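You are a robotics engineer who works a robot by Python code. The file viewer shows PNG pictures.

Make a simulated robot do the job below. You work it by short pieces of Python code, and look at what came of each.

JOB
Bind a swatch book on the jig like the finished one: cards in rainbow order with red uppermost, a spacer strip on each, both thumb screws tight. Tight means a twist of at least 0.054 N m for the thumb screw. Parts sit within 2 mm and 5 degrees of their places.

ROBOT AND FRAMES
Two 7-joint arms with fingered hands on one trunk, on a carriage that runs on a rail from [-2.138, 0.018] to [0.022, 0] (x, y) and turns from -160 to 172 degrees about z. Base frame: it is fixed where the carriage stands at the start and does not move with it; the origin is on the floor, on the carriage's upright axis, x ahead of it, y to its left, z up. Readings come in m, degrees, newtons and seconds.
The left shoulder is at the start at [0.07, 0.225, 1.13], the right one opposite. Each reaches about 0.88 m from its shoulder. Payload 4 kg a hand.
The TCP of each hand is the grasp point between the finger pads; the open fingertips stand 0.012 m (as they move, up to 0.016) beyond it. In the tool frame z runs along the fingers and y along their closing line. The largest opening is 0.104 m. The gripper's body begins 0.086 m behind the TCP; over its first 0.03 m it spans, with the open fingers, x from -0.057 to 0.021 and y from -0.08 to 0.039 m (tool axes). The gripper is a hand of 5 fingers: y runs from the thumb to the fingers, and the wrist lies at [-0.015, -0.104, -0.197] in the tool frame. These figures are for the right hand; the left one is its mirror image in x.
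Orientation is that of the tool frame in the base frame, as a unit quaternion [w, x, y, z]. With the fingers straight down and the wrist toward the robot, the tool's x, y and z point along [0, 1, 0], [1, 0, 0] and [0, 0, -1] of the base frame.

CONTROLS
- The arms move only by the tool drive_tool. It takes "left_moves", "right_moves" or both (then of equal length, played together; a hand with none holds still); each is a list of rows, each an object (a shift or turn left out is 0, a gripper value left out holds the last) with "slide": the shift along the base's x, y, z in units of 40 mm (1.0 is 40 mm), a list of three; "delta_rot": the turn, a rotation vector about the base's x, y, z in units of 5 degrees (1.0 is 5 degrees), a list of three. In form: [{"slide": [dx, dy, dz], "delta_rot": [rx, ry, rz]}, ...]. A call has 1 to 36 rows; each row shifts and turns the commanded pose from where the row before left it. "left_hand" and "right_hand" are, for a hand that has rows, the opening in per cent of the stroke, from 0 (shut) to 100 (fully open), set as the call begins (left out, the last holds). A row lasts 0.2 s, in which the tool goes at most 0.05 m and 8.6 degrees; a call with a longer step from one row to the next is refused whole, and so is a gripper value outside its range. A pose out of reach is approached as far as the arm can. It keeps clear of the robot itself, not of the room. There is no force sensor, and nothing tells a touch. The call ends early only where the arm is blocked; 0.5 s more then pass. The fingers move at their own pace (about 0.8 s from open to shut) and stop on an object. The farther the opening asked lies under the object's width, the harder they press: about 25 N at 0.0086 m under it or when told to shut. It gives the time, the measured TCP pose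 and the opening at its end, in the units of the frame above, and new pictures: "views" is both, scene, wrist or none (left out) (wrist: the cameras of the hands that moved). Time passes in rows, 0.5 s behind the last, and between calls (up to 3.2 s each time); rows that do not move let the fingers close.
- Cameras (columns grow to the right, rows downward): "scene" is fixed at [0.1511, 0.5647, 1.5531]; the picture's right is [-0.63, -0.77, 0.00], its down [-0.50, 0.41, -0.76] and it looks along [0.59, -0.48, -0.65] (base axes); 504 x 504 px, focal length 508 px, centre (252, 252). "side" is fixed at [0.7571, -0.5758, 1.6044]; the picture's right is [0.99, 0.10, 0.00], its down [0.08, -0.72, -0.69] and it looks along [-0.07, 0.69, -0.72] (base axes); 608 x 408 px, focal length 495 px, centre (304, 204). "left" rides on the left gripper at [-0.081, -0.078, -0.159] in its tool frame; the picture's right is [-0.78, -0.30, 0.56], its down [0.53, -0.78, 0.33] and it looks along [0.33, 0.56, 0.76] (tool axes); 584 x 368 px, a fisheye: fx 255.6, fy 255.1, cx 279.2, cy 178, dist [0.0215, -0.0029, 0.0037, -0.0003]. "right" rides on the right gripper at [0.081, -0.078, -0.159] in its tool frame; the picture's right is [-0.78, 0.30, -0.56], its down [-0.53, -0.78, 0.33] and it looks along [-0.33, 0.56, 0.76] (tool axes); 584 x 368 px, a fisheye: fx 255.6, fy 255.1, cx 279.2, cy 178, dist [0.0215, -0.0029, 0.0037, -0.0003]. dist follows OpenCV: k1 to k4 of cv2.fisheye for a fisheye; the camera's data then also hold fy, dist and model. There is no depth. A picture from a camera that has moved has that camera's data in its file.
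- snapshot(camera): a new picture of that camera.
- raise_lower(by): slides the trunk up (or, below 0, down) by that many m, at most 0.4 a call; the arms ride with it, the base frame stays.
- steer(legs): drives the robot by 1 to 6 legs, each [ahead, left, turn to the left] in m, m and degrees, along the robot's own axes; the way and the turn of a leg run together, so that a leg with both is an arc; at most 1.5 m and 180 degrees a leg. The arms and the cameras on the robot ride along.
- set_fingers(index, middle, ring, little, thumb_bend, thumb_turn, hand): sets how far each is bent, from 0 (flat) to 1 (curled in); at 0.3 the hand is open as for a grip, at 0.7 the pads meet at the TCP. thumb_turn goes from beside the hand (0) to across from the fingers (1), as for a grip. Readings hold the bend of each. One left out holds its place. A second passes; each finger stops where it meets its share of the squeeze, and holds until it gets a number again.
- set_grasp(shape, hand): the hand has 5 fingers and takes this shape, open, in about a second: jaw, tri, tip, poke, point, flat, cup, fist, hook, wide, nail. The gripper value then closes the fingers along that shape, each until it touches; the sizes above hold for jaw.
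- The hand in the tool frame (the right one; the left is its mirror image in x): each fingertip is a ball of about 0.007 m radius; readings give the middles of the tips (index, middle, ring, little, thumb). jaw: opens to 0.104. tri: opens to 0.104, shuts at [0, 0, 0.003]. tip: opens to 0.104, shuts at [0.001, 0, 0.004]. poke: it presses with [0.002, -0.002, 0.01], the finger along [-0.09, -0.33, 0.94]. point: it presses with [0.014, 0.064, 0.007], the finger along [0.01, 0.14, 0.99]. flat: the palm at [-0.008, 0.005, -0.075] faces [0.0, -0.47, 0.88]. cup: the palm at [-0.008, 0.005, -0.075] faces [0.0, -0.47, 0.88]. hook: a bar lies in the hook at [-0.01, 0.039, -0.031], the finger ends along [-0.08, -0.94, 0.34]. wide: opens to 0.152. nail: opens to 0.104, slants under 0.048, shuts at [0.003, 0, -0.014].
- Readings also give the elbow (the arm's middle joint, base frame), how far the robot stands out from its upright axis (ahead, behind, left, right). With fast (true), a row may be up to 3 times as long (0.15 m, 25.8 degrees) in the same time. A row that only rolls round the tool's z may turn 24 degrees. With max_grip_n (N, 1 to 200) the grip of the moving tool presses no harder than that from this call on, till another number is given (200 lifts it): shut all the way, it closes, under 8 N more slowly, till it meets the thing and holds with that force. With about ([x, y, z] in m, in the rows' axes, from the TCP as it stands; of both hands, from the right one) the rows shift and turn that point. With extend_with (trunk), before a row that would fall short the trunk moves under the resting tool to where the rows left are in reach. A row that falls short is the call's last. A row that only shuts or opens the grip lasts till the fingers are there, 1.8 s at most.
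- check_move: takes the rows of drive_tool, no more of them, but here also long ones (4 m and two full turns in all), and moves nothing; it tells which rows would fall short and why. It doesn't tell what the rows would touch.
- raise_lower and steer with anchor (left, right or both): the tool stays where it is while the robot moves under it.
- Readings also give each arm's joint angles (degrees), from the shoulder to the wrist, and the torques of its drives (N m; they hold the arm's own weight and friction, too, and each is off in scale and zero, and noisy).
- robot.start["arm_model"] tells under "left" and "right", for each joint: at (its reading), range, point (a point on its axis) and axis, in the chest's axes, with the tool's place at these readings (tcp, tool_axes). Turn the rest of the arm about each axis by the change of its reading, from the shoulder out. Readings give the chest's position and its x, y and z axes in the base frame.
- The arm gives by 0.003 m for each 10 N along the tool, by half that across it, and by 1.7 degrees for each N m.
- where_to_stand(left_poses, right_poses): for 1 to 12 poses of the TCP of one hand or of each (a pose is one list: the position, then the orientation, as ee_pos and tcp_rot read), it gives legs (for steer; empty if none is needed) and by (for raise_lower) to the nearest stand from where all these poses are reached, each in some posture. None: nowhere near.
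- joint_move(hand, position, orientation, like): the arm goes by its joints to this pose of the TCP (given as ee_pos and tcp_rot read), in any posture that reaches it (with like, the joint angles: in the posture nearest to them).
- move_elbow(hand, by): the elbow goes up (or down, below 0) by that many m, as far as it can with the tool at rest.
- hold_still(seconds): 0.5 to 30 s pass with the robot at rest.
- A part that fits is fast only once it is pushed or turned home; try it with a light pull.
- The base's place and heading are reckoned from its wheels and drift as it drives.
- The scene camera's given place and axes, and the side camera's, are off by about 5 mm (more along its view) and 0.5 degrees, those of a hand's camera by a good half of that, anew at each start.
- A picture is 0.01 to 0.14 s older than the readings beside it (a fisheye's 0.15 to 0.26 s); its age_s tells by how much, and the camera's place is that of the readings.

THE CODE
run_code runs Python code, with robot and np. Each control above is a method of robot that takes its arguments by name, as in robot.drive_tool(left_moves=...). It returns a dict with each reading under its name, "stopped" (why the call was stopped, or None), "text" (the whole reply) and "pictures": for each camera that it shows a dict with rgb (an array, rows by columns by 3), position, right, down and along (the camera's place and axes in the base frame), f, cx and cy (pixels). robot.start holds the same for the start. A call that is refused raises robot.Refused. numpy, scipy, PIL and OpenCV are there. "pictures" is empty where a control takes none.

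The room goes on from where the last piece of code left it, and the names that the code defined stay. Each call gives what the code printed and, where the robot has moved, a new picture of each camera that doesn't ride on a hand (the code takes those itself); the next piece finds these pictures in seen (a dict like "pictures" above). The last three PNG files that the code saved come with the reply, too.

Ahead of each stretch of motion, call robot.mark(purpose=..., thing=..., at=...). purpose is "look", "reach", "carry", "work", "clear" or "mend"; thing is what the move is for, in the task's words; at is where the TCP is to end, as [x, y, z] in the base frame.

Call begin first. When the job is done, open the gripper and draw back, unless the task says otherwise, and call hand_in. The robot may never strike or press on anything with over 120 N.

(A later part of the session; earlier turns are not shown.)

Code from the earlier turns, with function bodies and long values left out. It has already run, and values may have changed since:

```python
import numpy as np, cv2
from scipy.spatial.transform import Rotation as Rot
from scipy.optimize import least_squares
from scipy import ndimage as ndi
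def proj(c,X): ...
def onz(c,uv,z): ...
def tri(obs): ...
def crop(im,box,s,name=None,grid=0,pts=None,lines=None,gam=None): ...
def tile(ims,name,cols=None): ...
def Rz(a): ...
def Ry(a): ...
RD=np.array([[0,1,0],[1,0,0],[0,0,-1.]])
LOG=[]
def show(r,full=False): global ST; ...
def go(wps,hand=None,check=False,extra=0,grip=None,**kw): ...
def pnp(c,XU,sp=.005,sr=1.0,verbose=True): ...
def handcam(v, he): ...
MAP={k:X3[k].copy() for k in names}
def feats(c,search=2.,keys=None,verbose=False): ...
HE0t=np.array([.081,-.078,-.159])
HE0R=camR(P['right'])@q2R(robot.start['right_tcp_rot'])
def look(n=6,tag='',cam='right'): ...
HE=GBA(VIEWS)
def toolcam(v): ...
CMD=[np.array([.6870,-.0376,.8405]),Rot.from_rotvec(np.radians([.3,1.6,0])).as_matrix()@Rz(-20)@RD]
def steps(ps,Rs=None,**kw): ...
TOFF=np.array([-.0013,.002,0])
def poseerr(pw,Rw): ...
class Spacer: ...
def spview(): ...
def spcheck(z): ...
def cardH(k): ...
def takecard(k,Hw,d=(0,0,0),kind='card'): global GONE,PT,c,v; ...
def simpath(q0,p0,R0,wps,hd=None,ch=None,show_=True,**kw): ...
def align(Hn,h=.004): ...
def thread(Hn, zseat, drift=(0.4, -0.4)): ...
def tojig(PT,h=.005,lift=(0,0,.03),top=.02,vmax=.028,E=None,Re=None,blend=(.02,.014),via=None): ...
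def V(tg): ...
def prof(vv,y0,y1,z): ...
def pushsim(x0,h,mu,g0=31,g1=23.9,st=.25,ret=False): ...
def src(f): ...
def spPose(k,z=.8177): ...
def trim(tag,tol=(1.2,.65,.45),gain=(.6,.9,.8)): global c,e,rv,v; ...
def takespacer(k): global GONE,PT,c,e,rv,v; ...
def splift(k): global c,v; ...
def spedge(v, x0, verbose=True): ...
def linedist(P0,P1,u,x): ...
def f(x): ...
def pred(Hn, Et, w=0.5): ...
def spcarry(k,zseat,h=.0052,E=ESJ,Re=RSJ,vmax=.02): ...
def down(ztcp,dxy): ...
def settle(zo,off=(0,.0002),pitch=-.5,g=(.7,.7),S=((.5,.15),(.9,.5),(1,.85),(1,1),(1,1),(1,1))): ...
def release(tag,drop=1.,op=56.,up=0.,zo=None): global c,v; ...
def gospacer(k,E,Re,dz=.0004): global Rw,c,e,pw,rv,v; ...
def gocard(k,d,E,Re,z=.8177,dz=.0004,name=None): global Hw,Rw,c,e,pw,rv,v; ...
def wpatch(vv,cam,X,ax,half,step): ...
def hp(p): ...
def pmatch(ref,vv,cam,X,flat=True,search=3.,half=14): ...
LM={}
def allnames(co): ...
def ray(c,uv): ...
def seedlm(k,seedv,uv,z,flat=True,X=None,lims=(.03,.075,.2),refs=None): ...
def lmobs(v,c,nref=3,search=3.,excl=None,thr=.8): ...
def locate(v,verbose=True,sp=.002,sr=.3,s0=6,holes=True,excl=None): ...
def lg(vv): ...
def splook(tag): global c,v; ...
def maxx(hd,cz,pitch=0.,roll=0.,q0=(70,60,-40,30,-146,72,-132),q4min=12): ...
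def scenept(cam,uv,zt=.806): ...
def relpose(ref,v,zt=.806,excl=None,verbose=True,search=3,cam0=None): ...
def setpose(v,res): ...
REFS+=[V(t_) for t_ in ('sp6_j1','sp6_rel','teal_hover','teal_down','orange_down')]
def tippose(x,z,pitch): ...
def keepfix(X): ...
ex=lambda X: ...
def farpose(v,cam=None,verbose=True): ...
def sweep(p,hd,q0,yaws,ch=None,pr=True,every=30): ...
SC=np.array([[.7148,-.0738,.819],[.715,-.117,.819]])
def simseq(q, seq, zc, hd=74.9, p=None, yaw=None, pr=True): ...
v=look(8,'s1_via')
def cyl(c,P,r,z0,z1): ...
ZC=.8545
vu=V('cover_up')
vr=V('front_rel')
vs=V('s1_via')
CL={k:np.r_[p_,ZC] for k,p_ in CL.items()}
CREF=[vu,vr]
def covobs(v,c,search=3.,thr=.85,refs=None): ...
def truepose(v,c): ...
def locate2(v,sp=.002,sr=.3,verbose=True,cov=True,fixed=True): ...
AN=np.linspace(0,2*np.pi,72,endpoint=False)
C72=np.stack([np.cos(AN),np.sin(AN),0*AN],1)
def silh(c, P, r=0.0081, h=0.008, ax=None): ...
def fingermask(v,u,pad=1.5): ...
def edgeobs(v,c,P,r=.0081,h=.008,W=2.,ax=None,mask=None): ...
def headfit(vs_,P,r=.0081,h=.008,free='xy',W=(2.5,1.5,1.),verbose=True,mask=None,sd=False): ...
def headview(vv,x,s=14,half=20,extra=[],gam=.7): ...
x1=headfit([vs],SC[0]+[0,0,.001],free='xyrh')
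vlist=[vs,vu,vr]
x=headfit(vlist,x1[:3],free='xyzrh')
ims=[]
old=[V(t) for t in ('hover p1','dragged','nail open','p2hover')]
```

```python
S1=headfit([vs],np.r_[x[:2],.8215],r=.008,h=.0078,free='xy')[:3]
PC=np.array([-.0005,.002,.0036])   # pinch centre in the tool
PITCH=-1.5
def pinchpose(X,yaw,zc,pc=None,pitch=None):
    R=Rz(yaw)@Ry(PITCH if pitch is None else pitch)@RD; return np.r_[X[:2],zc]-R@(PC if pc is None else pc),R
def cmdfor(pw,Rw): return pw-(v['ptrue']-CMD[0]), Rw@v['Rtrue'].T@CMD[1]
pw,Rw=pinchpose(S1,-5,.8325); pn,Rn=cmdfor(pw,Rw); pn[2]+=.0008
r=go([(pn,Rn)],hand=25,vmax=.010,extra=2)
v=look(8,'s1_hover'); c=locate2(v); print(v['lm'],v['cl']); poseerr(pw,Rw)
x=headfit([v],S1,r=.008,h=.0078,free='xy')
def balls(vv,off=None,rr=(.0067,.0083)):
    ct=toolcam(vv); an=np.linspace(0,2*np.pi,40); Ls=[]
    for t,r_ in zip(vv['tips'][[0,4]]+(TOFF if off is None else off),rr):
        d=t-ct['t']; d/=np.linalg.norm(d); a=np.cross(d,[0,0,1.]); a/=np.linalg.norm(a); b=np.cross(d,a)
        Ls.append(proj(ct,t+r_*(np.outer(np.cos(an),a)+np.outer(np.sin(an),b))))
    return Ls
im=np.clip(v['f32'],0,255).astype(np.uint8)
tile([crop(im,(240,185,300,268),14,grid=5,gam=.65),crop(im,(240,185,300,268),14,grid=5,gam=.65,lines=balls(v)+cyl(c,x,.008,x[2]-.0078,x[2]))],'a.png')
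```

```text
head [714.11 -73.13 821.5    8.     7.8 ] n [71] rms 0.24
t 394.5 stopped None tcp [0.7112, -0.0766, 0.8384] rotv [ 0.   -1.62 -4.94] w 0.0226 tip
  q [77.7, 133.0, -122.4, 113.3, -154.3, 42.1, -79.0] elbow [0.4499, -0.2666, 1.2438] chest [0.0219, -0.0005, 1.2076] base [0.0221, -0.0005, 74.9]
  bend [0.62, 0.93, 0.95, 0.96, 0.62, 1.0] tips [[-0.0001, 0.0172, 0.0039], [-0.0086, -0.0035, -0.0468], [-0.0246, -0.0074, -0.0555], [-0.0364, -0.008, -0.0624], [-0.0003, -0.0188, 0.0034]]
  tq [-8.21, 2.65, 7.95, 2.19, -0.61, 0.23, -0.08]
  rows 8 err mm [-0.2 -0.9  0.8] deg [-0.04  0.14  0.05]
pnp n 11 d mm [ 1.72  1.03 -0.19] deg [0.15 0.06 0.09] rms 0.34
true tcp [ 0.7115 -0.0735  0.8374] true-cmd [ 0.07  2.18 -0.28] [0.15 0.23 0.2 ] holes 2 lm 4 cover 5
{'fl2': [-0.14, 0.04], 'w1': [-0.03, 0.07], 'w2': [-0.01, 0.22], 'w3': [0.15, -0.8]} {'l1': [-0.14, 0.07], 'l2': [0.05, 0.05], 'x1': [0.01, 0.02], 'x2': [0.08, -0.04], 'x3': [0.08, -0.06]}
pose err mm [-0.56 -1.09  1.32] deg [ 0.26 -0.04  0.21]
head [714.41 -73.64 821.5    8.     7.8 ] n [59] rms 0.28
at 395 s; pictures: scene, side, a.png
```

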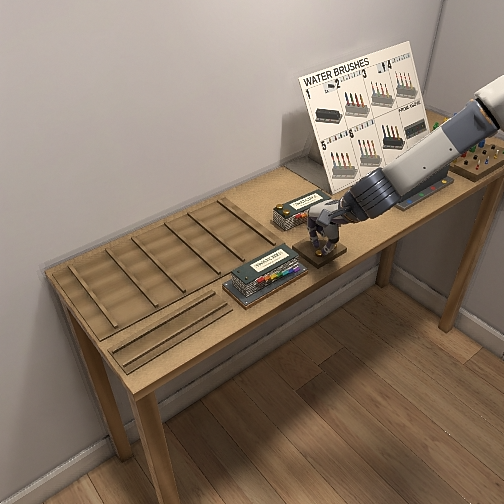

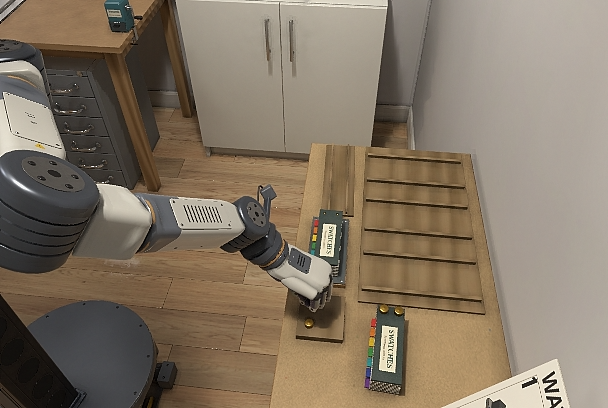

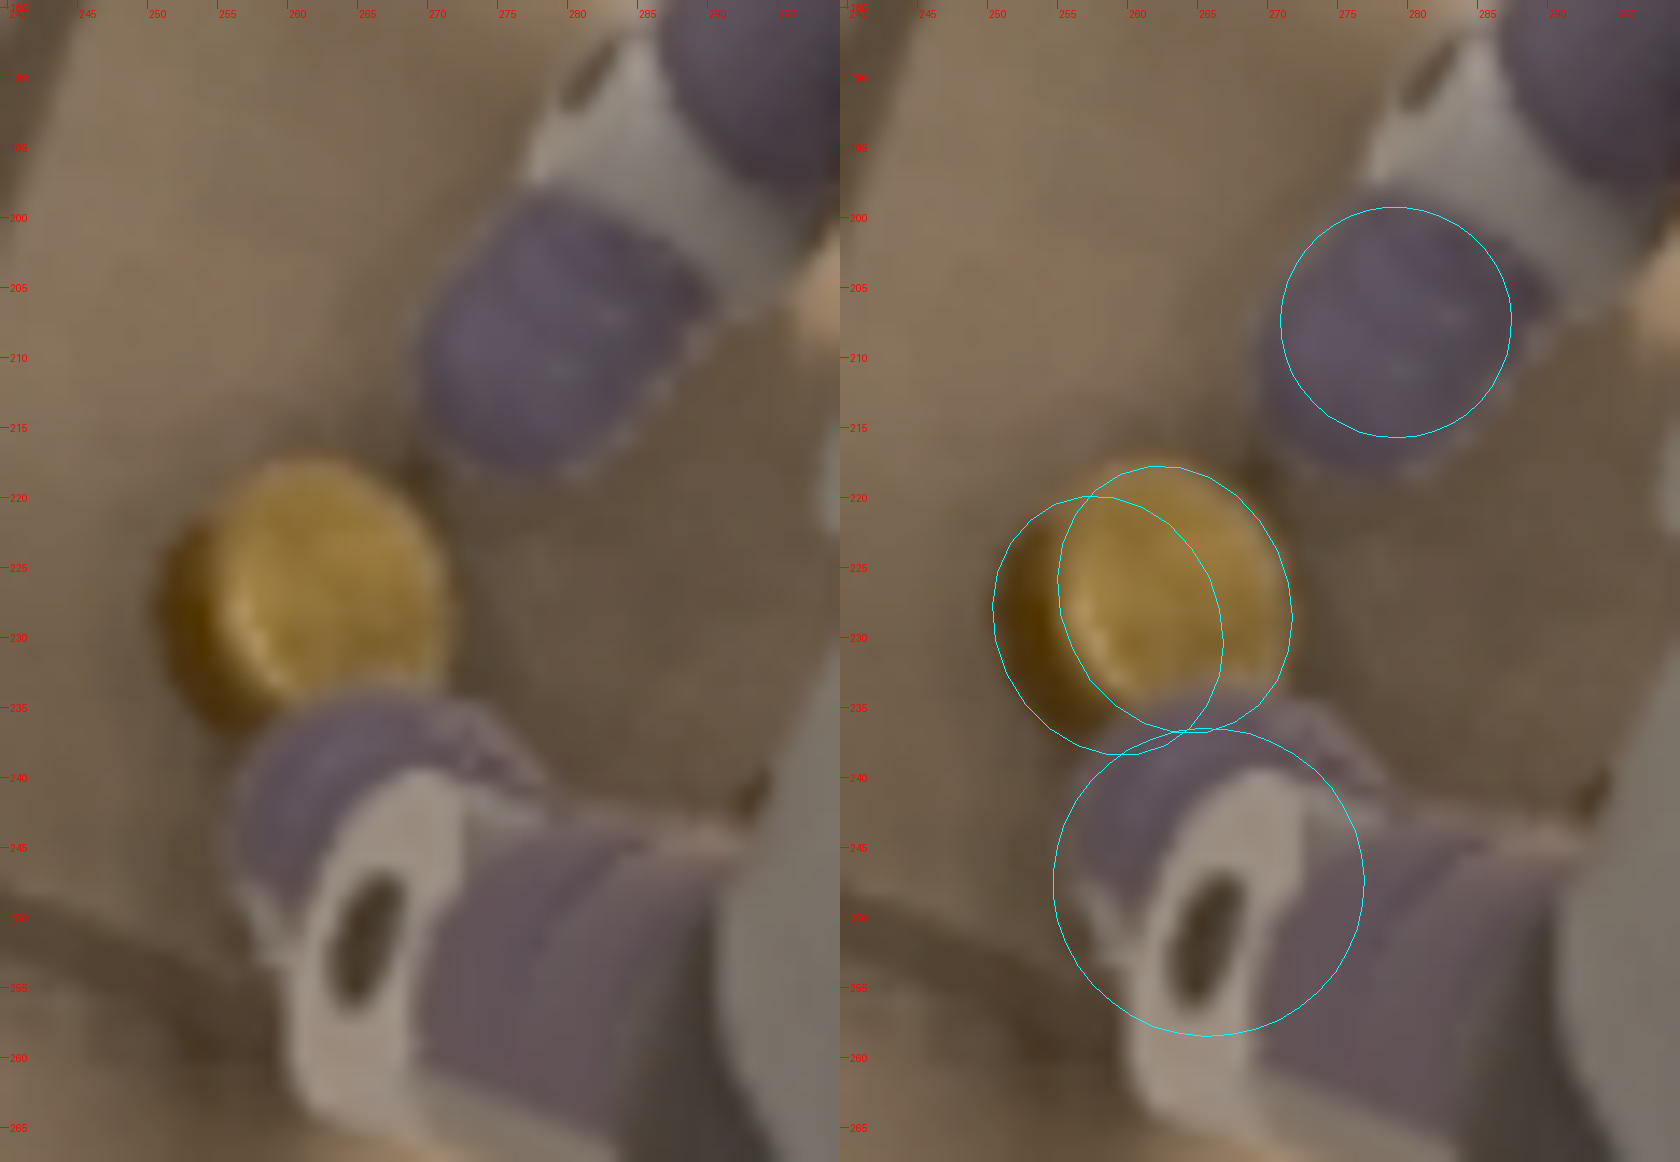

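```python
print(v['tips'][[0,4]])
r=robot.snapshot(camera='right'); print({k:r[k] for k in r if k.startswith('right_') and k!='pictures'})
ct=toolcam(v)
def ontz(uv,z): 
    d=ray(ct,np.array(uv,float)); return ct['t']+d*(z-ct['t'][2])/d[2]
def ballfit(vv,i,pts,r0):
    ct=toolcam(vv); z=vv['tips'][i][2]; D=np.array([ray(ct,np.array(p_,float)) for p_ in pts]); D/=np.linalg.norm(D,axis=1)[:,None]
    f=lambda x:np.r_[(np.linalg.norm(np.cross(np.r_[x[:2]/1e3,z]-ct['t'],D),axis=1)*1e3-x[2])/.3,(x[2]-r0)/.5]
    o=least_squares(f,np.r_[(vv['tips'][i][:2]+TOFF[:2])*1e3,r0]); return o.x.round(2),np.abs(o.fun).max().round(2)
print(ballfit(v,0,[(269.0,211),(269.6,214.5),(272,217.6),(276,218.8),(280,218.0),(283.3,215.3),(270.0,207.3)],6.8))
print(ballfit(v,4,[(255.7,245),(256.2,241),(258,238),(261,235.3),(265,233.6),(269,233.5),(256.5,248.5)],8.))
```

```text
[[-0.0001  0.0172  0.0039]
 [-0.0003 -0.0188  0.0034]]
{}
(array([-0.32, 15.12,  6.27]), 1.06)
(array([ -1.54, -14.22,   8.31]), 0.62)
at 395 s; pictures: none, as the robot has not moved
```

```python
rr=robot.check_move(right_moves=[{'slide':[0,0,0]}]); W=np.array(rr['right fingertips at the last pose, as now bent (base frame)']); print(((W-CMD[0])@CMD[1]).round(4)); print(rr.keys())
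print(r.keys(), r['text'][:600] if 'text' in r else '')
```

```text
[[ 0.0002  0.0165  0.0042]
 [-0.0087 -0.0043 -0.0465]
 [-0.0241 -0.0077 -0.0557]
 [-0.0352 -0.0085 -0.0617]
 [ 0.     -0.0196  0.003 ]]
dict_keys(['stopped', 'text', 'every row is in reach', 'right fingertips at the last pose, as now bent (base frame)', 'pictures'])
dict_keys(['stopped', 'text', 'taken', 'pictures']) taken
at 395 s; pictures: scene, side
```

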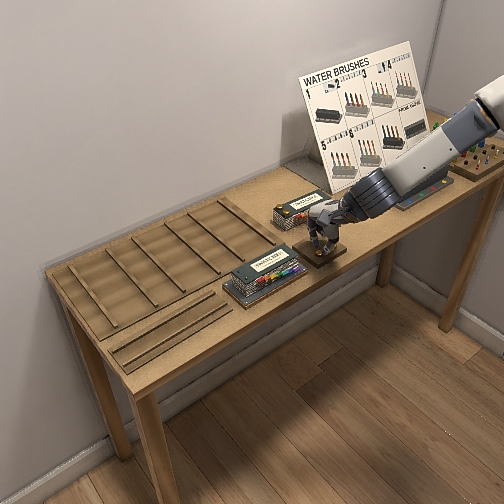

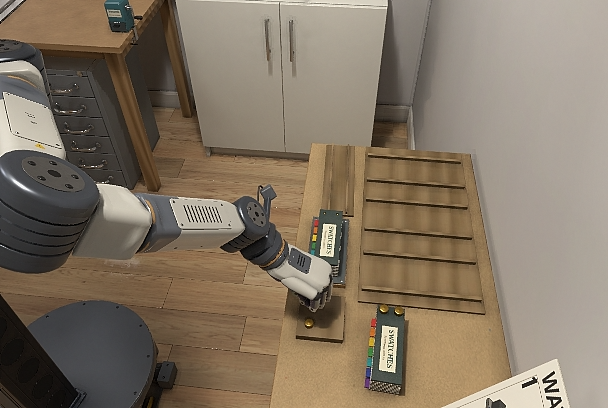

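```python
v0=v; v=look(8,'s1_hover2'); c=locate2(v)
x=headfit([v],S1,r=.008,h=.0078,free='xy')
im=np.clip(v['f32'],0,255).astype(np.uint8); vo=V('at p1 c'); io=np.clip(vo['f32'],0,255).astype(np.uint8)
tile([crop(im,(240,185,300,268),14,grid=5,gam=.65,lines=balls(v)),crop(io,(240,185,300,268),14,grid=5,gam=.65,lines=balls(vo))],'a.png')
print(np.abs(v['f32']-v0['f32'])[185:268,240:300].mean())
for L in LOG:
    if 18<L['clock']<27 or L['clock']>392: print(L['clock'],L['right_width'],L['right_bend'])
```

```text
pnp n 11 d mm [ 1.7   1.   -0.17] deg [0.16 0.06 0.09] rms 0.35
true tcp [ 0.7115 -0.0736  0.8374] true-cmd [ 0.07  2.17 -0.27] [0.16 0.22 0.2 ] holes 2 lm 4 cover 5
head [714.42 -73.63 821.5    8.     7.8 ] n [60] rms 0.26
2.6156795
18.9 0.0244 [0.59, 0.93, 0.95, 0.96, 0.6, 1.0]
20.3 0.0243 [0.59, 0.93, 0.95, 0.96, 0.6, 1.0]
22.6 0.0243 [0.59, 0.93, 0.95, 0.96, 0.6, 1.0]
23.9 0.0243 [0.59, 0.93, 0.95, 0.96, 0.6, 1.0]
24.5 0.0243 [0.59, 0.93, 0.95, 0.96, 0.6, 1.0]
25.8 0.0004 [0.71, 0.95, 0.97, 0.98, 0.68, 1.0]
26.7 0.0001 [0.71, 1.0, 1.0, 1.0, 0.69, 1.0]
392.7 0.104 [0.3, 0.9, 0.95, 0.96, 0.33, 0.97]
394.5 0.0226 [0.62, 0.93, 0.95, 0.96, 0.62, 1.0]
at 395 s; pictures: a.png
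```

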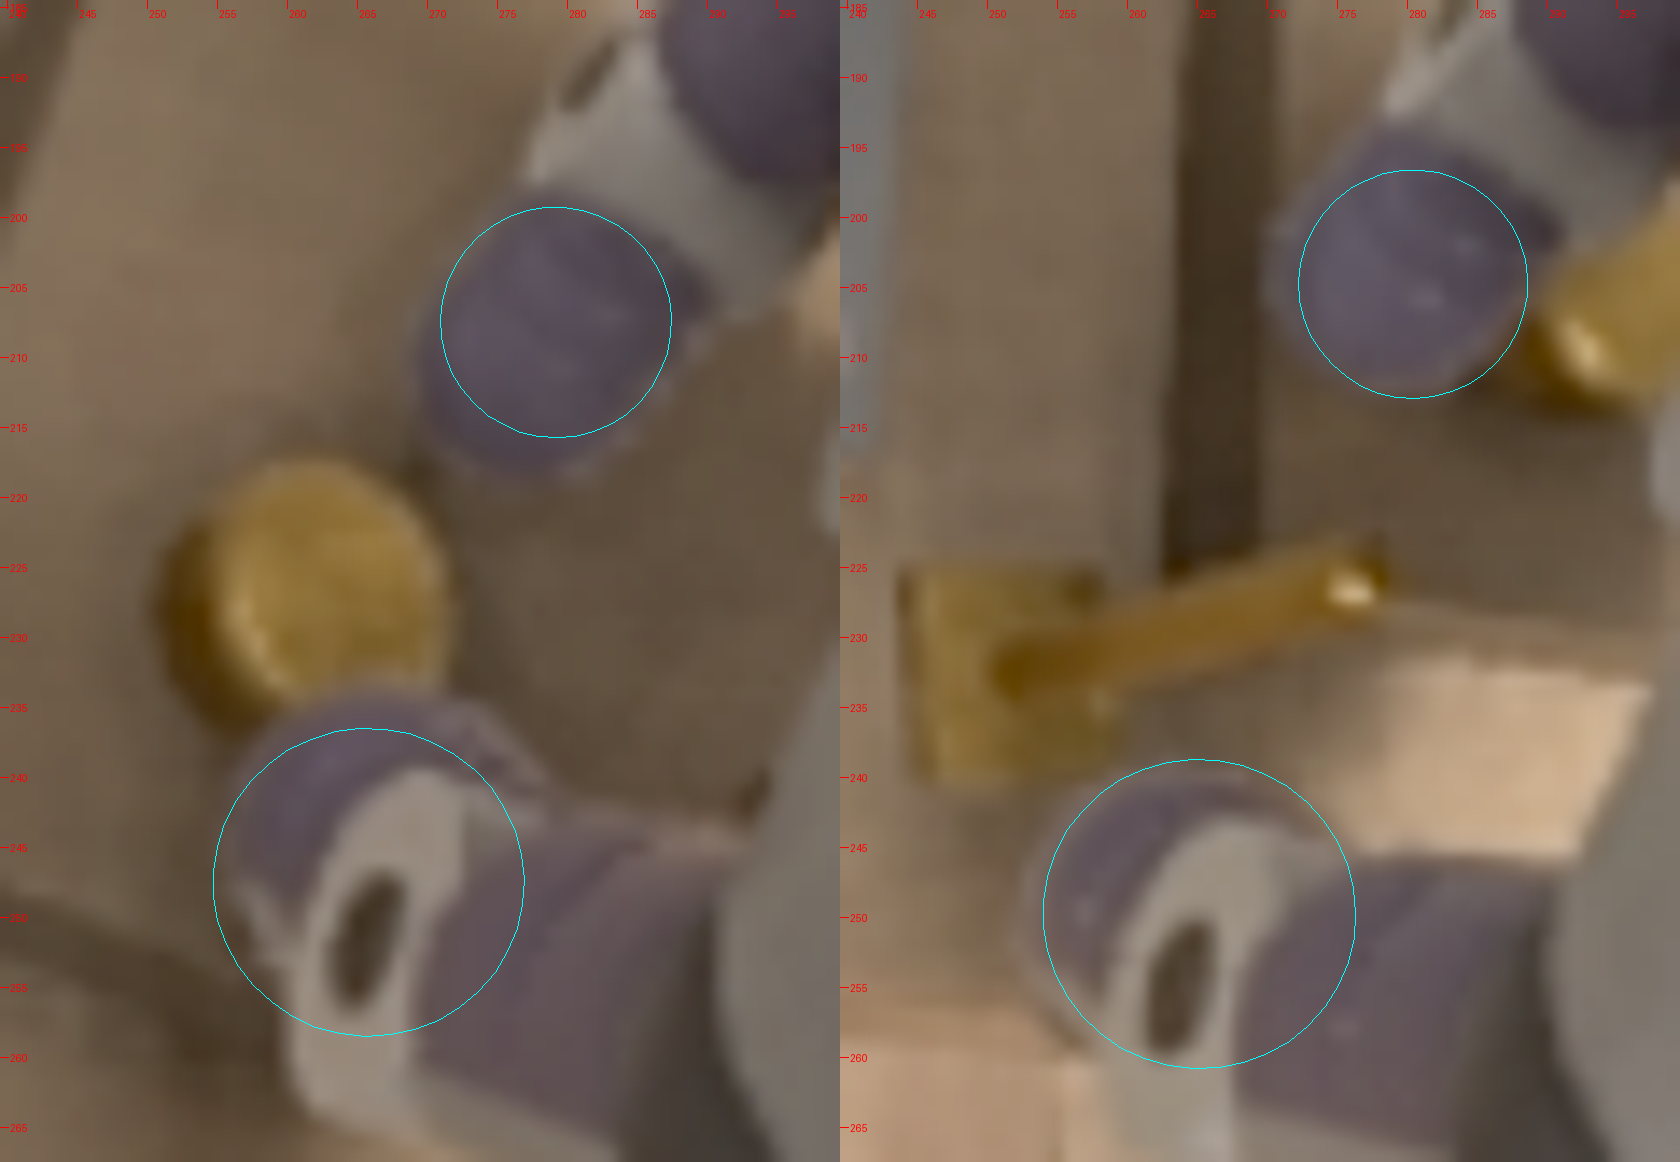

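```python
r=robot.hold_still(seconds=.5); show(r)
v=look(8,'s1_hover3'); c=locate2(v)
x=headfit([v],S1,r=.008,h=.0078,free='xy')
im=np.clip(v['f32'],0,255).astype(np.uint8)
tile([crop(im,(240,185,300,268),14,grid=5,gam=.65),crop(im,(240,185,300,268),14,grid=5,gam=.65,lines=balls(v))],'a.png')
```

```text
t 395.0 stopped None tcp [0.7112, -0.0766, 0.8384] rotv [ 0.   -1.62 -4.94] w 0.0243 tip
  q [77.7, 133.0, -122.4, 113.3, -154.3, 42.1, -79.0] elbow [0.4499, -0.2666, 1.2438] chest [0.0219, -0.0004, 1.2076] base [0.0221, -0.0005, 74.9]
  bend [0.6, 0.93, 0.95, 0.96, 0.61, 1.0] tips [[-0.0007, 0.019, 0.0041], [-0.0086, -0.0035, -0.0468], [-0.0246, -0.0074, -0.0555], [-0.0364, -0.008, -0.0624], [-0.0002, -0.0207, 0.0032]]
  tq [-8.8, 2.6, 8.52, 2.42, -0.71, 0.27, -0.01]
pnp n 10 d mm [ 1.67  0.49 -0.59] deg [0.15 0.05 0.09] rms 0.35
true tcp [ 0.7114 -0.0741  0.837 ] true-cmd [-0.    1.64 -0.69] [0.15 0.23 0.19] holes 1 lm 4 cover 5
head [714.35 -73.52 821.5    8.     7.8 ] n [67] rms 0.23
at 395 s; pictures: scene, side, a.png
```

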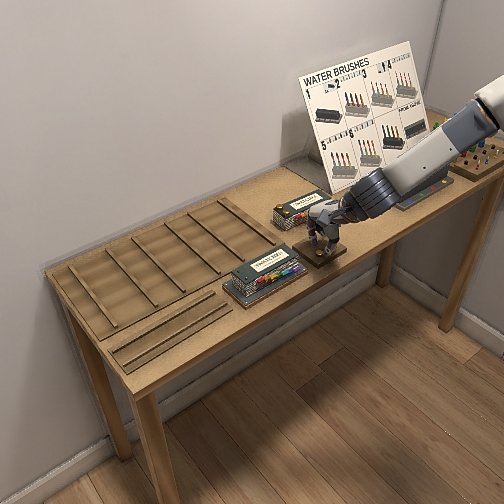

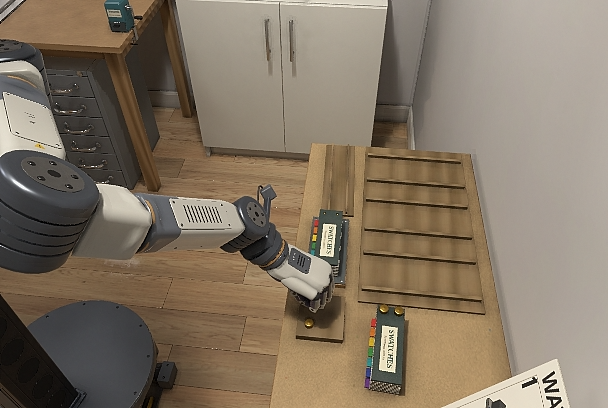

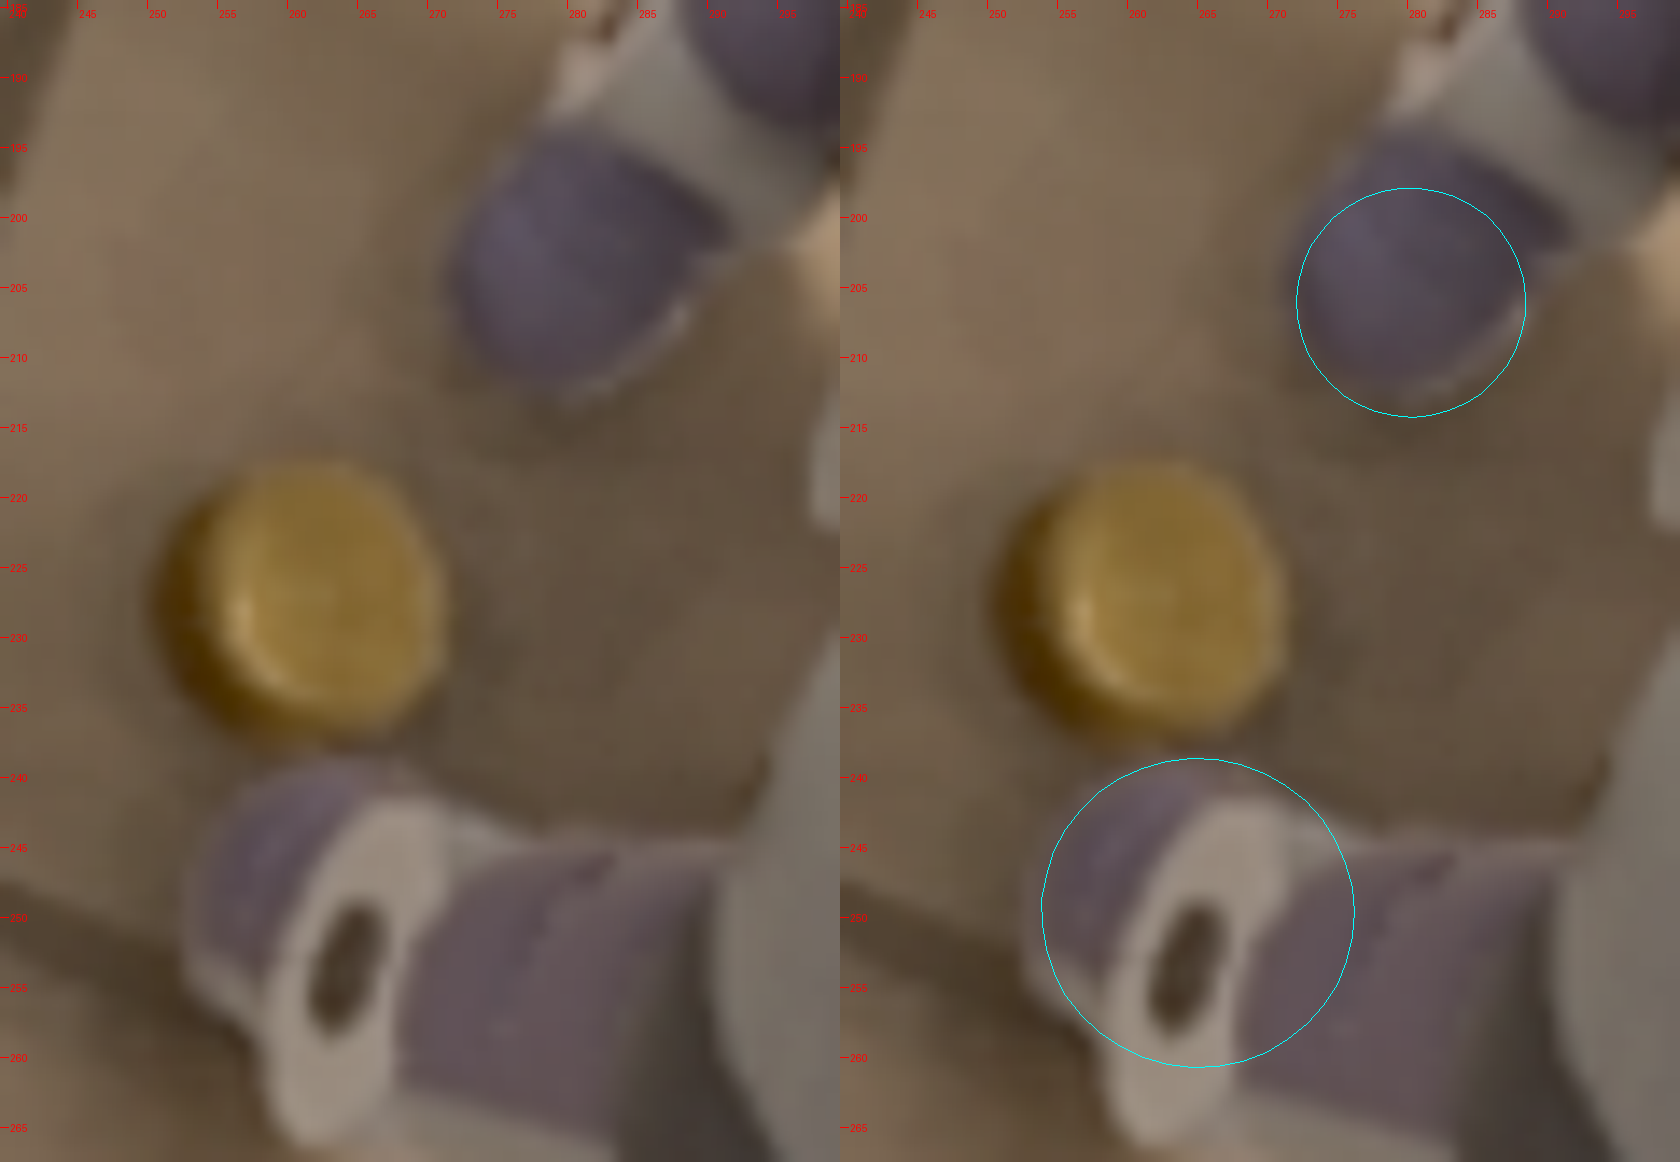

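```python
bi=ballfit(v,0,[(271.4,204.5),(271.9,207.5),(274,210.5),(277,212.1),(280,212.4),(283.5,210.9),(287,207.9),(272.5,200.5)],6.5)
bt=ballfit(v,4,[(252.7,250),(253.1,246.5),(255,243),(258,240.3),(262,238.7),(265.5,238.7),(253,253)],8.2); print(bi,bt)
print('centre',(bi[0][0]+bt[0][0])/2,(bi[0][1]-bi[0][2]+bt[0][1]+bt[0][2])/2,'gap',bi[0][1]-bi[0][2]-bt[0][1]-bt[0][2])
print('head in tool',(v['Rtrue'].T@(x[:3]-v['ptrue'])*1e3).round(2))
```

```text
(array([-0.74, 21.94,  6.57]), 1.01) (array([ -0.61, -19.17,   8.35]), 0.3)
centre -0.675 2.2749999999999995 gap 26.190000000000005
head in tool [ 0.74  2.45 15.53]
at 395 s; pictures: none, as the robot has not moved
```

```python
PC=np.array([-.00075,.0020,.0036]); S1=x[:3].copy()
def moveto(pw,Rw,S=((.7,.15),(1,.5),(1,.85),(1,1),(1,1),(1,1)),g=1.,rot=True,**kw):
    d=(pw-v['ptrue'])*g; rv=Rot.from_matrix(Rw@v['Rtrue'].T).as_rotvec()*(1 if rot else 0); p=CMD[0].copy(); R=CMD[1]; print('move',(d*1e3).round(2),np.degrees(rv).round(2))
    return steps([p+d*[a,a,s] for a,s in S],Rs=[Rot.from_rotvec(rv*a).as_matrix()@R for a,s in S],**kw)
pw,Rw=pinchpose(S1,-5,.8199)
r=moveto(pw,Rw)
v=look(8,'s1_down'); c=locate2(v); poseerr(pw,Rw)
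x=headfit([v],S1,r=.008,h=.0078,free='xy')
def intool(x): 
    t=v['Rtrue'].T@(x[:3]-v['ptrue']); print('head top in tool',(t*1e3).round(2),'off pinch',((t-PC)*1e3).round(2)); return t
intool(x)
def pinchview(x,extra=[],bx=(240,185,300,268),s=14):
    im=np.clip(v['f32'],0,255).astype(np.uint8)
    tile([crop(im,bx,s,grid=5,gam=.65),crop(im,bx,s,grid=5,gam=.65,lines=balls(v)+cyl(c,x,.008,x[2]-.0078,x[2])+list(extra))],'a.png')
pinchview(x)
```

```text
move [  0.9    1.5  -13.51] [-0.26  0.04 -0.2 ]
t 396.7 stopped None tcp [0.7122, -0.0739, 0.8256] rotv [ 0.   -1.95 -4.78] w 0.0283 tip
  q [79.7, 131.8, -125.0, 112.1, -156.4, 42.2, -77.4] elbow [0.4543, -0.2647, 1.2385] chest [0.0216, -0.0004, 1.2076] base [0.0221, -0.0005, 74.9]
  bend [0.6, 0.93, 0.95, 0.96, 0.59, 1.0] tips [[-0.0004, 0.0204, 0.0042], [-0.0086, -0.0035, -0.0468], [-0.0246, -0.0074, -0.0555], [-0.0364, -0.008, -0.0624], [0.0008, -0.021, 0.0024]]
  tq [-7.72, 2.0, 7.08, 2.76, -0.58, 0.26, -0.02]
err [-0.1  0.3  1.5]
pnp n 13 d mm [ 0.78  1.6  -0.78] deg [ 0.    0.01 -0.11] rms 0.44
true tcp [ 0.7118 -0.0715  0.8247] true-cmd [-0.57  2.72  0.58] [0.34 0.18 0.3 ] holes 3 lm 5 cover 5
pose err mm [-0.57  1.08  1.27] deg [ 0.18 -0.06  0.11]
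head [714.19 -73.59 821.5    8.     7.8 ] n [62] rms 0.30
head top in tool [-1.88  2.5   3.27] off pinch [-1.13  0.5  -0.33]
at 397 s; pictures: scene, side, a.png
```

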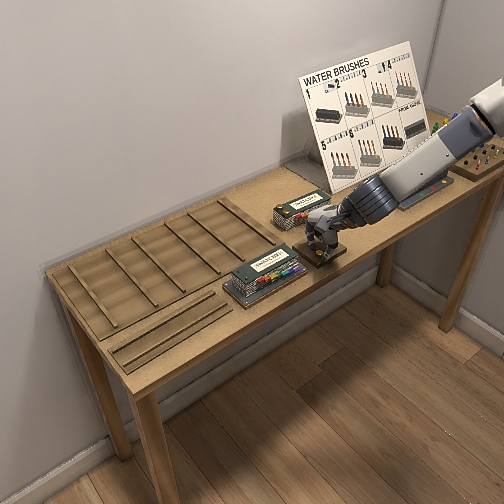

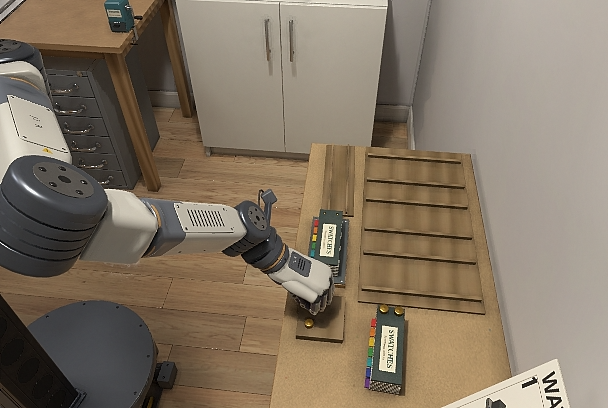

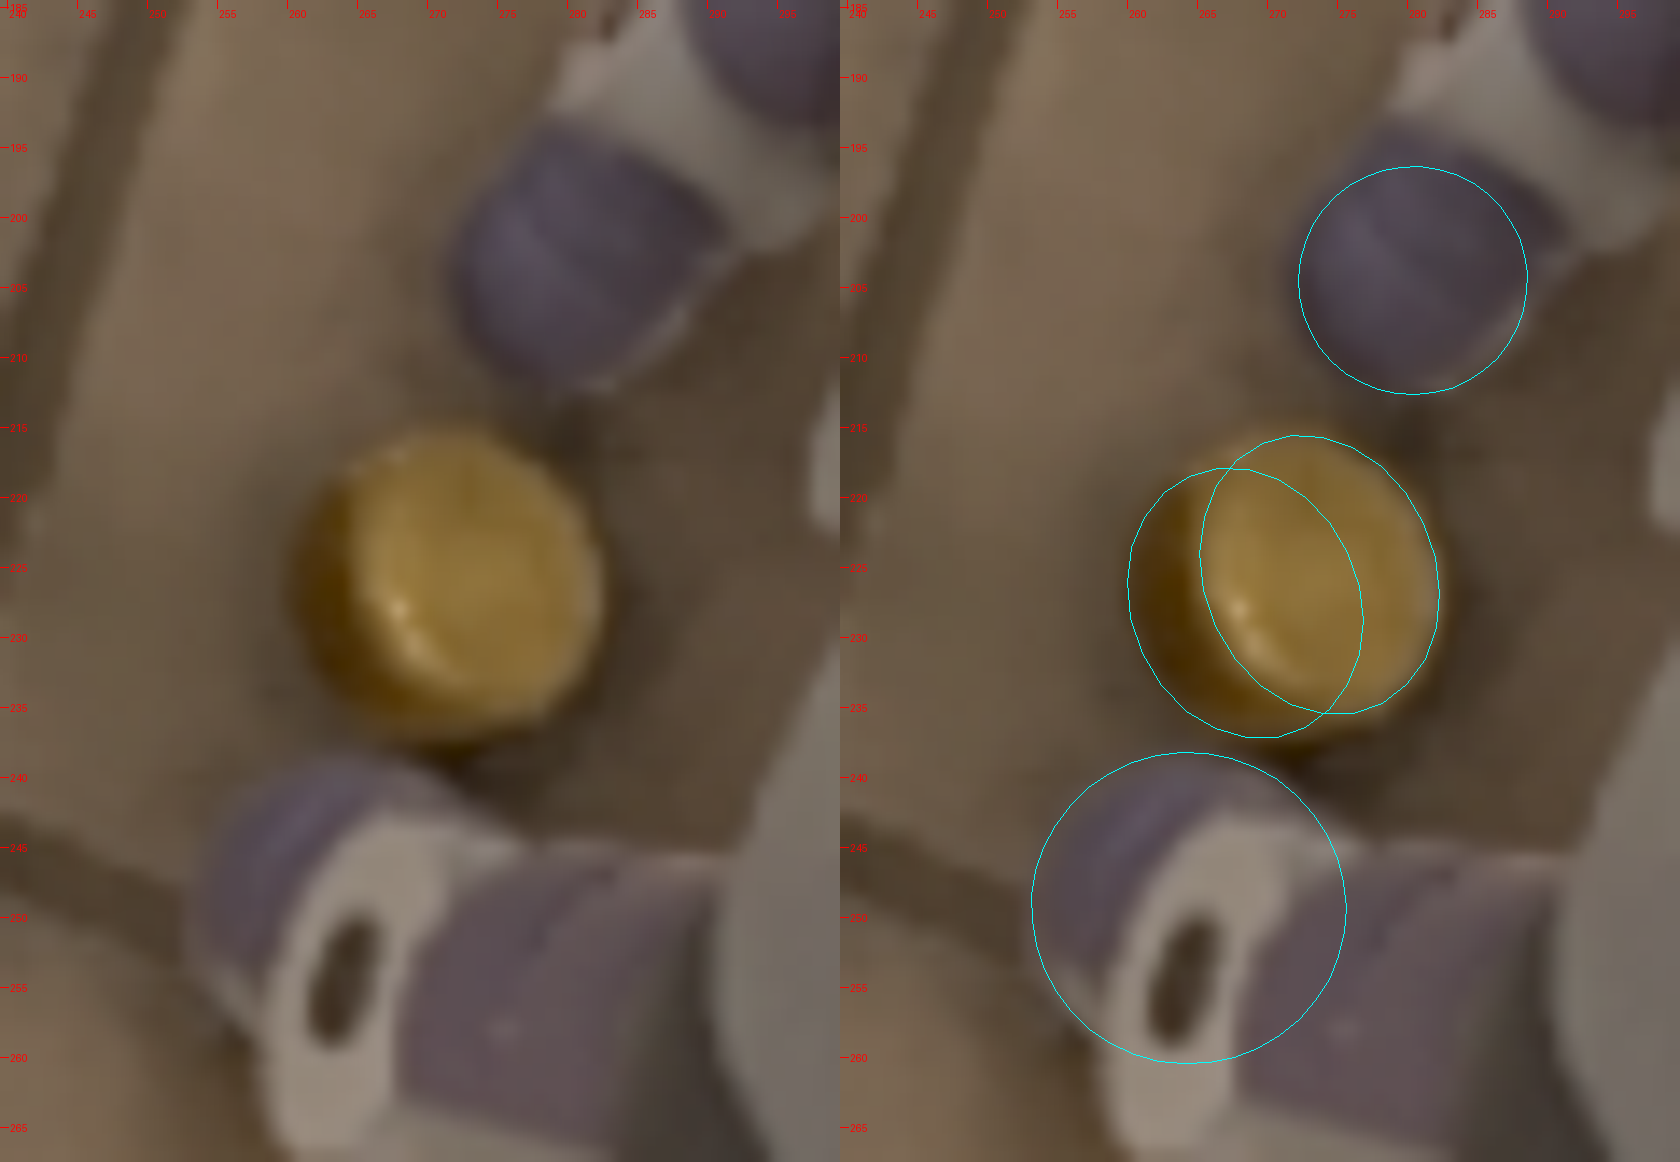

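```python
PITCH=.3
pw,Rw=pinchpose(x[:3],-5,.8209)
r=moveto(pw,Rw,S=((.6,.6),(1,1),(1,1),(1,1)),g=np.array([1,.9,0]))
v=look(8,'s1_down2'); c=locate2(v); poseerr(pw,Rw)
x=headfit([v],S1,r=.008,h=.0078,free='xy'); intool(x); pinchview(x)
```

```text
move [ 0.51 -1.05 -0.  ] [-0.03  1.85 -0.11]
t 397.8 stopped None tcp [0.7114, -0.0748, 0.826] rotv [-0.24 -0.41 -5.11] w 0.0245 tip
  q [79.9, 131.1, -124.8, 111.0, -153.3, 42.1, -79.6] elbow [0.4569, -0.2662, 1.2398] chest [0.0197, -0.0012, 1.2115] base [0.0221, -0.0005, 74.9]
  bend [0.6, 0.93, 0.95, 0.96, 0.61, 1.0] tips [[-0.0004, 0.0204, 0.0042], [-0.0086, -0.0035, -0.0468], [-0.0246, -0.0074, -0.0555], [-0.0364, -0.008, -0.0624], [0.0006, -0.0213, 0.0029]]
  tq [-8.42, 1.59, 5.1, 1.77, -0.22, 0.35, -0.14]
err [-1.5  0.5  1.9]
pnp n 11 d mm [ 0.62  1.42 -0.96] deg [0.   0.06 0.01] rms 0.38
true tcp [ 0.7119 -0.0719  0.8254] true-cmd [-0.96  3.35  1.31] [ 0.21 -0.32  0.17] holes 2 lm 4 cover 5
pose err mm [-0.38  0.75  0.93] deg [-0.13 -0.49 -0.13]
head [714.3  -73.71 821.5    8.     7.8 ] n [69] rms 0.20
head top in tool [-1.55  2.54  3.95] off pinch [-0.8   0.54  0.35]
at 398 s; pictures: scene, side, a.png
```

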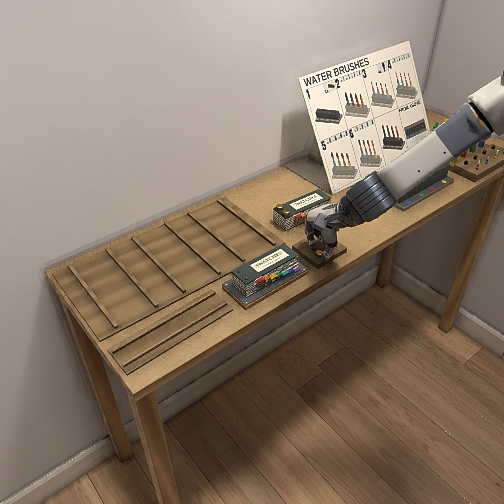

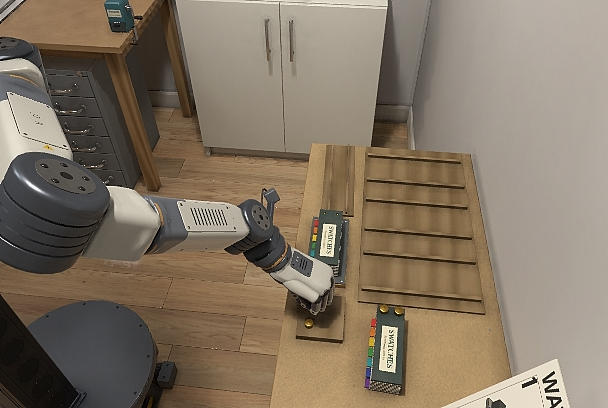

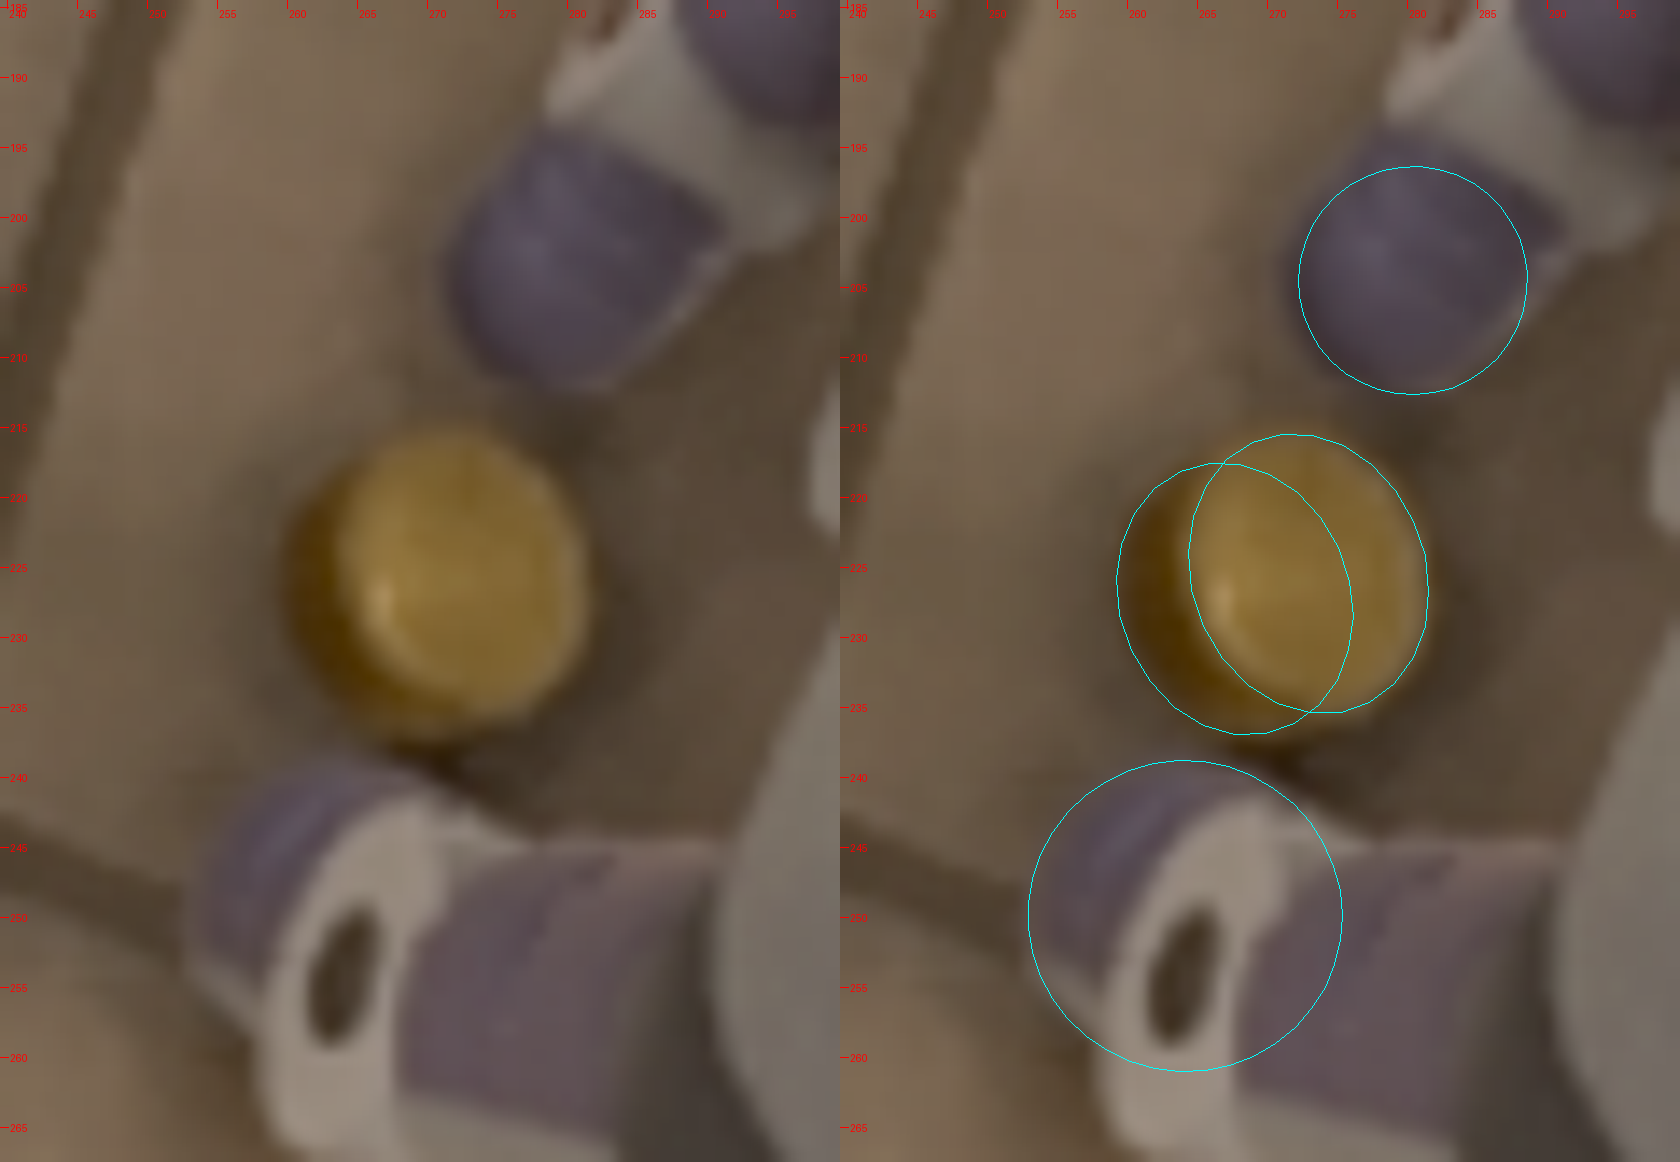

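```python
S1[2]=.8221
p=CMD[0]+[.0002,-.0003,.0015]
r=steps([p]*7,right_hand=8.,max_grip_n=3.5)
v=look(8,'s1_grip'); c=locate2(v)
x=headfit([v],S1,r=.008,h=.0078,free='xy'); intool(x); pinchview(x)
```

```text
t 399.3 stopped None tcp [0.7133, -0.0742, 0.8257] rotv [-0.41 -0.08 -5.27] w 0.0175 tip
  q [79.5, 130.9, -124.5, 110.8, -152.6, 42.0, -79.8] elbow [0.4625, -0.2663, 1.2394] chest [0.0216, 0.0007, 1.2122] base [0.0221, -0.0005, 74.9]
  bend [0.65, 0.97, 0.99, 1.0, 0.63, 1.0] tips [[0.0006, 0.0138, 0.0028], [-0.0088, -0.0044, -0.0525], [-0.0248, -0.0051, -0.0612], [-0.0365, -0.0074, -0.0667], [0.0003, -0.0137, 0.002]]
  tq [-8.18, 1.83, 7.32, 2.59, -0.64, 0.29, -0.04]
err [0.2 1.4 0.1]
pnp n 11 d mm [ 0.4   2.05 -1.86] deg [ 0.02  0.15 -0.05] rms 0.43
true tcp [ 0.7127 -0.0724  0.8252] true-cmd [-0.31  3.14 -0.46] [ 0.07  0.08 -0.05] holes 1 lm 5 cover 5
head [714.3  -73.51 822.1    8.     7.8 ] n [35] rms 0.21
head top in tool [-0.9   1.66  3.07] off pinch [-0.15 -0.34 -0.53]
at 399 s; pictures: scene, side, a.png
```

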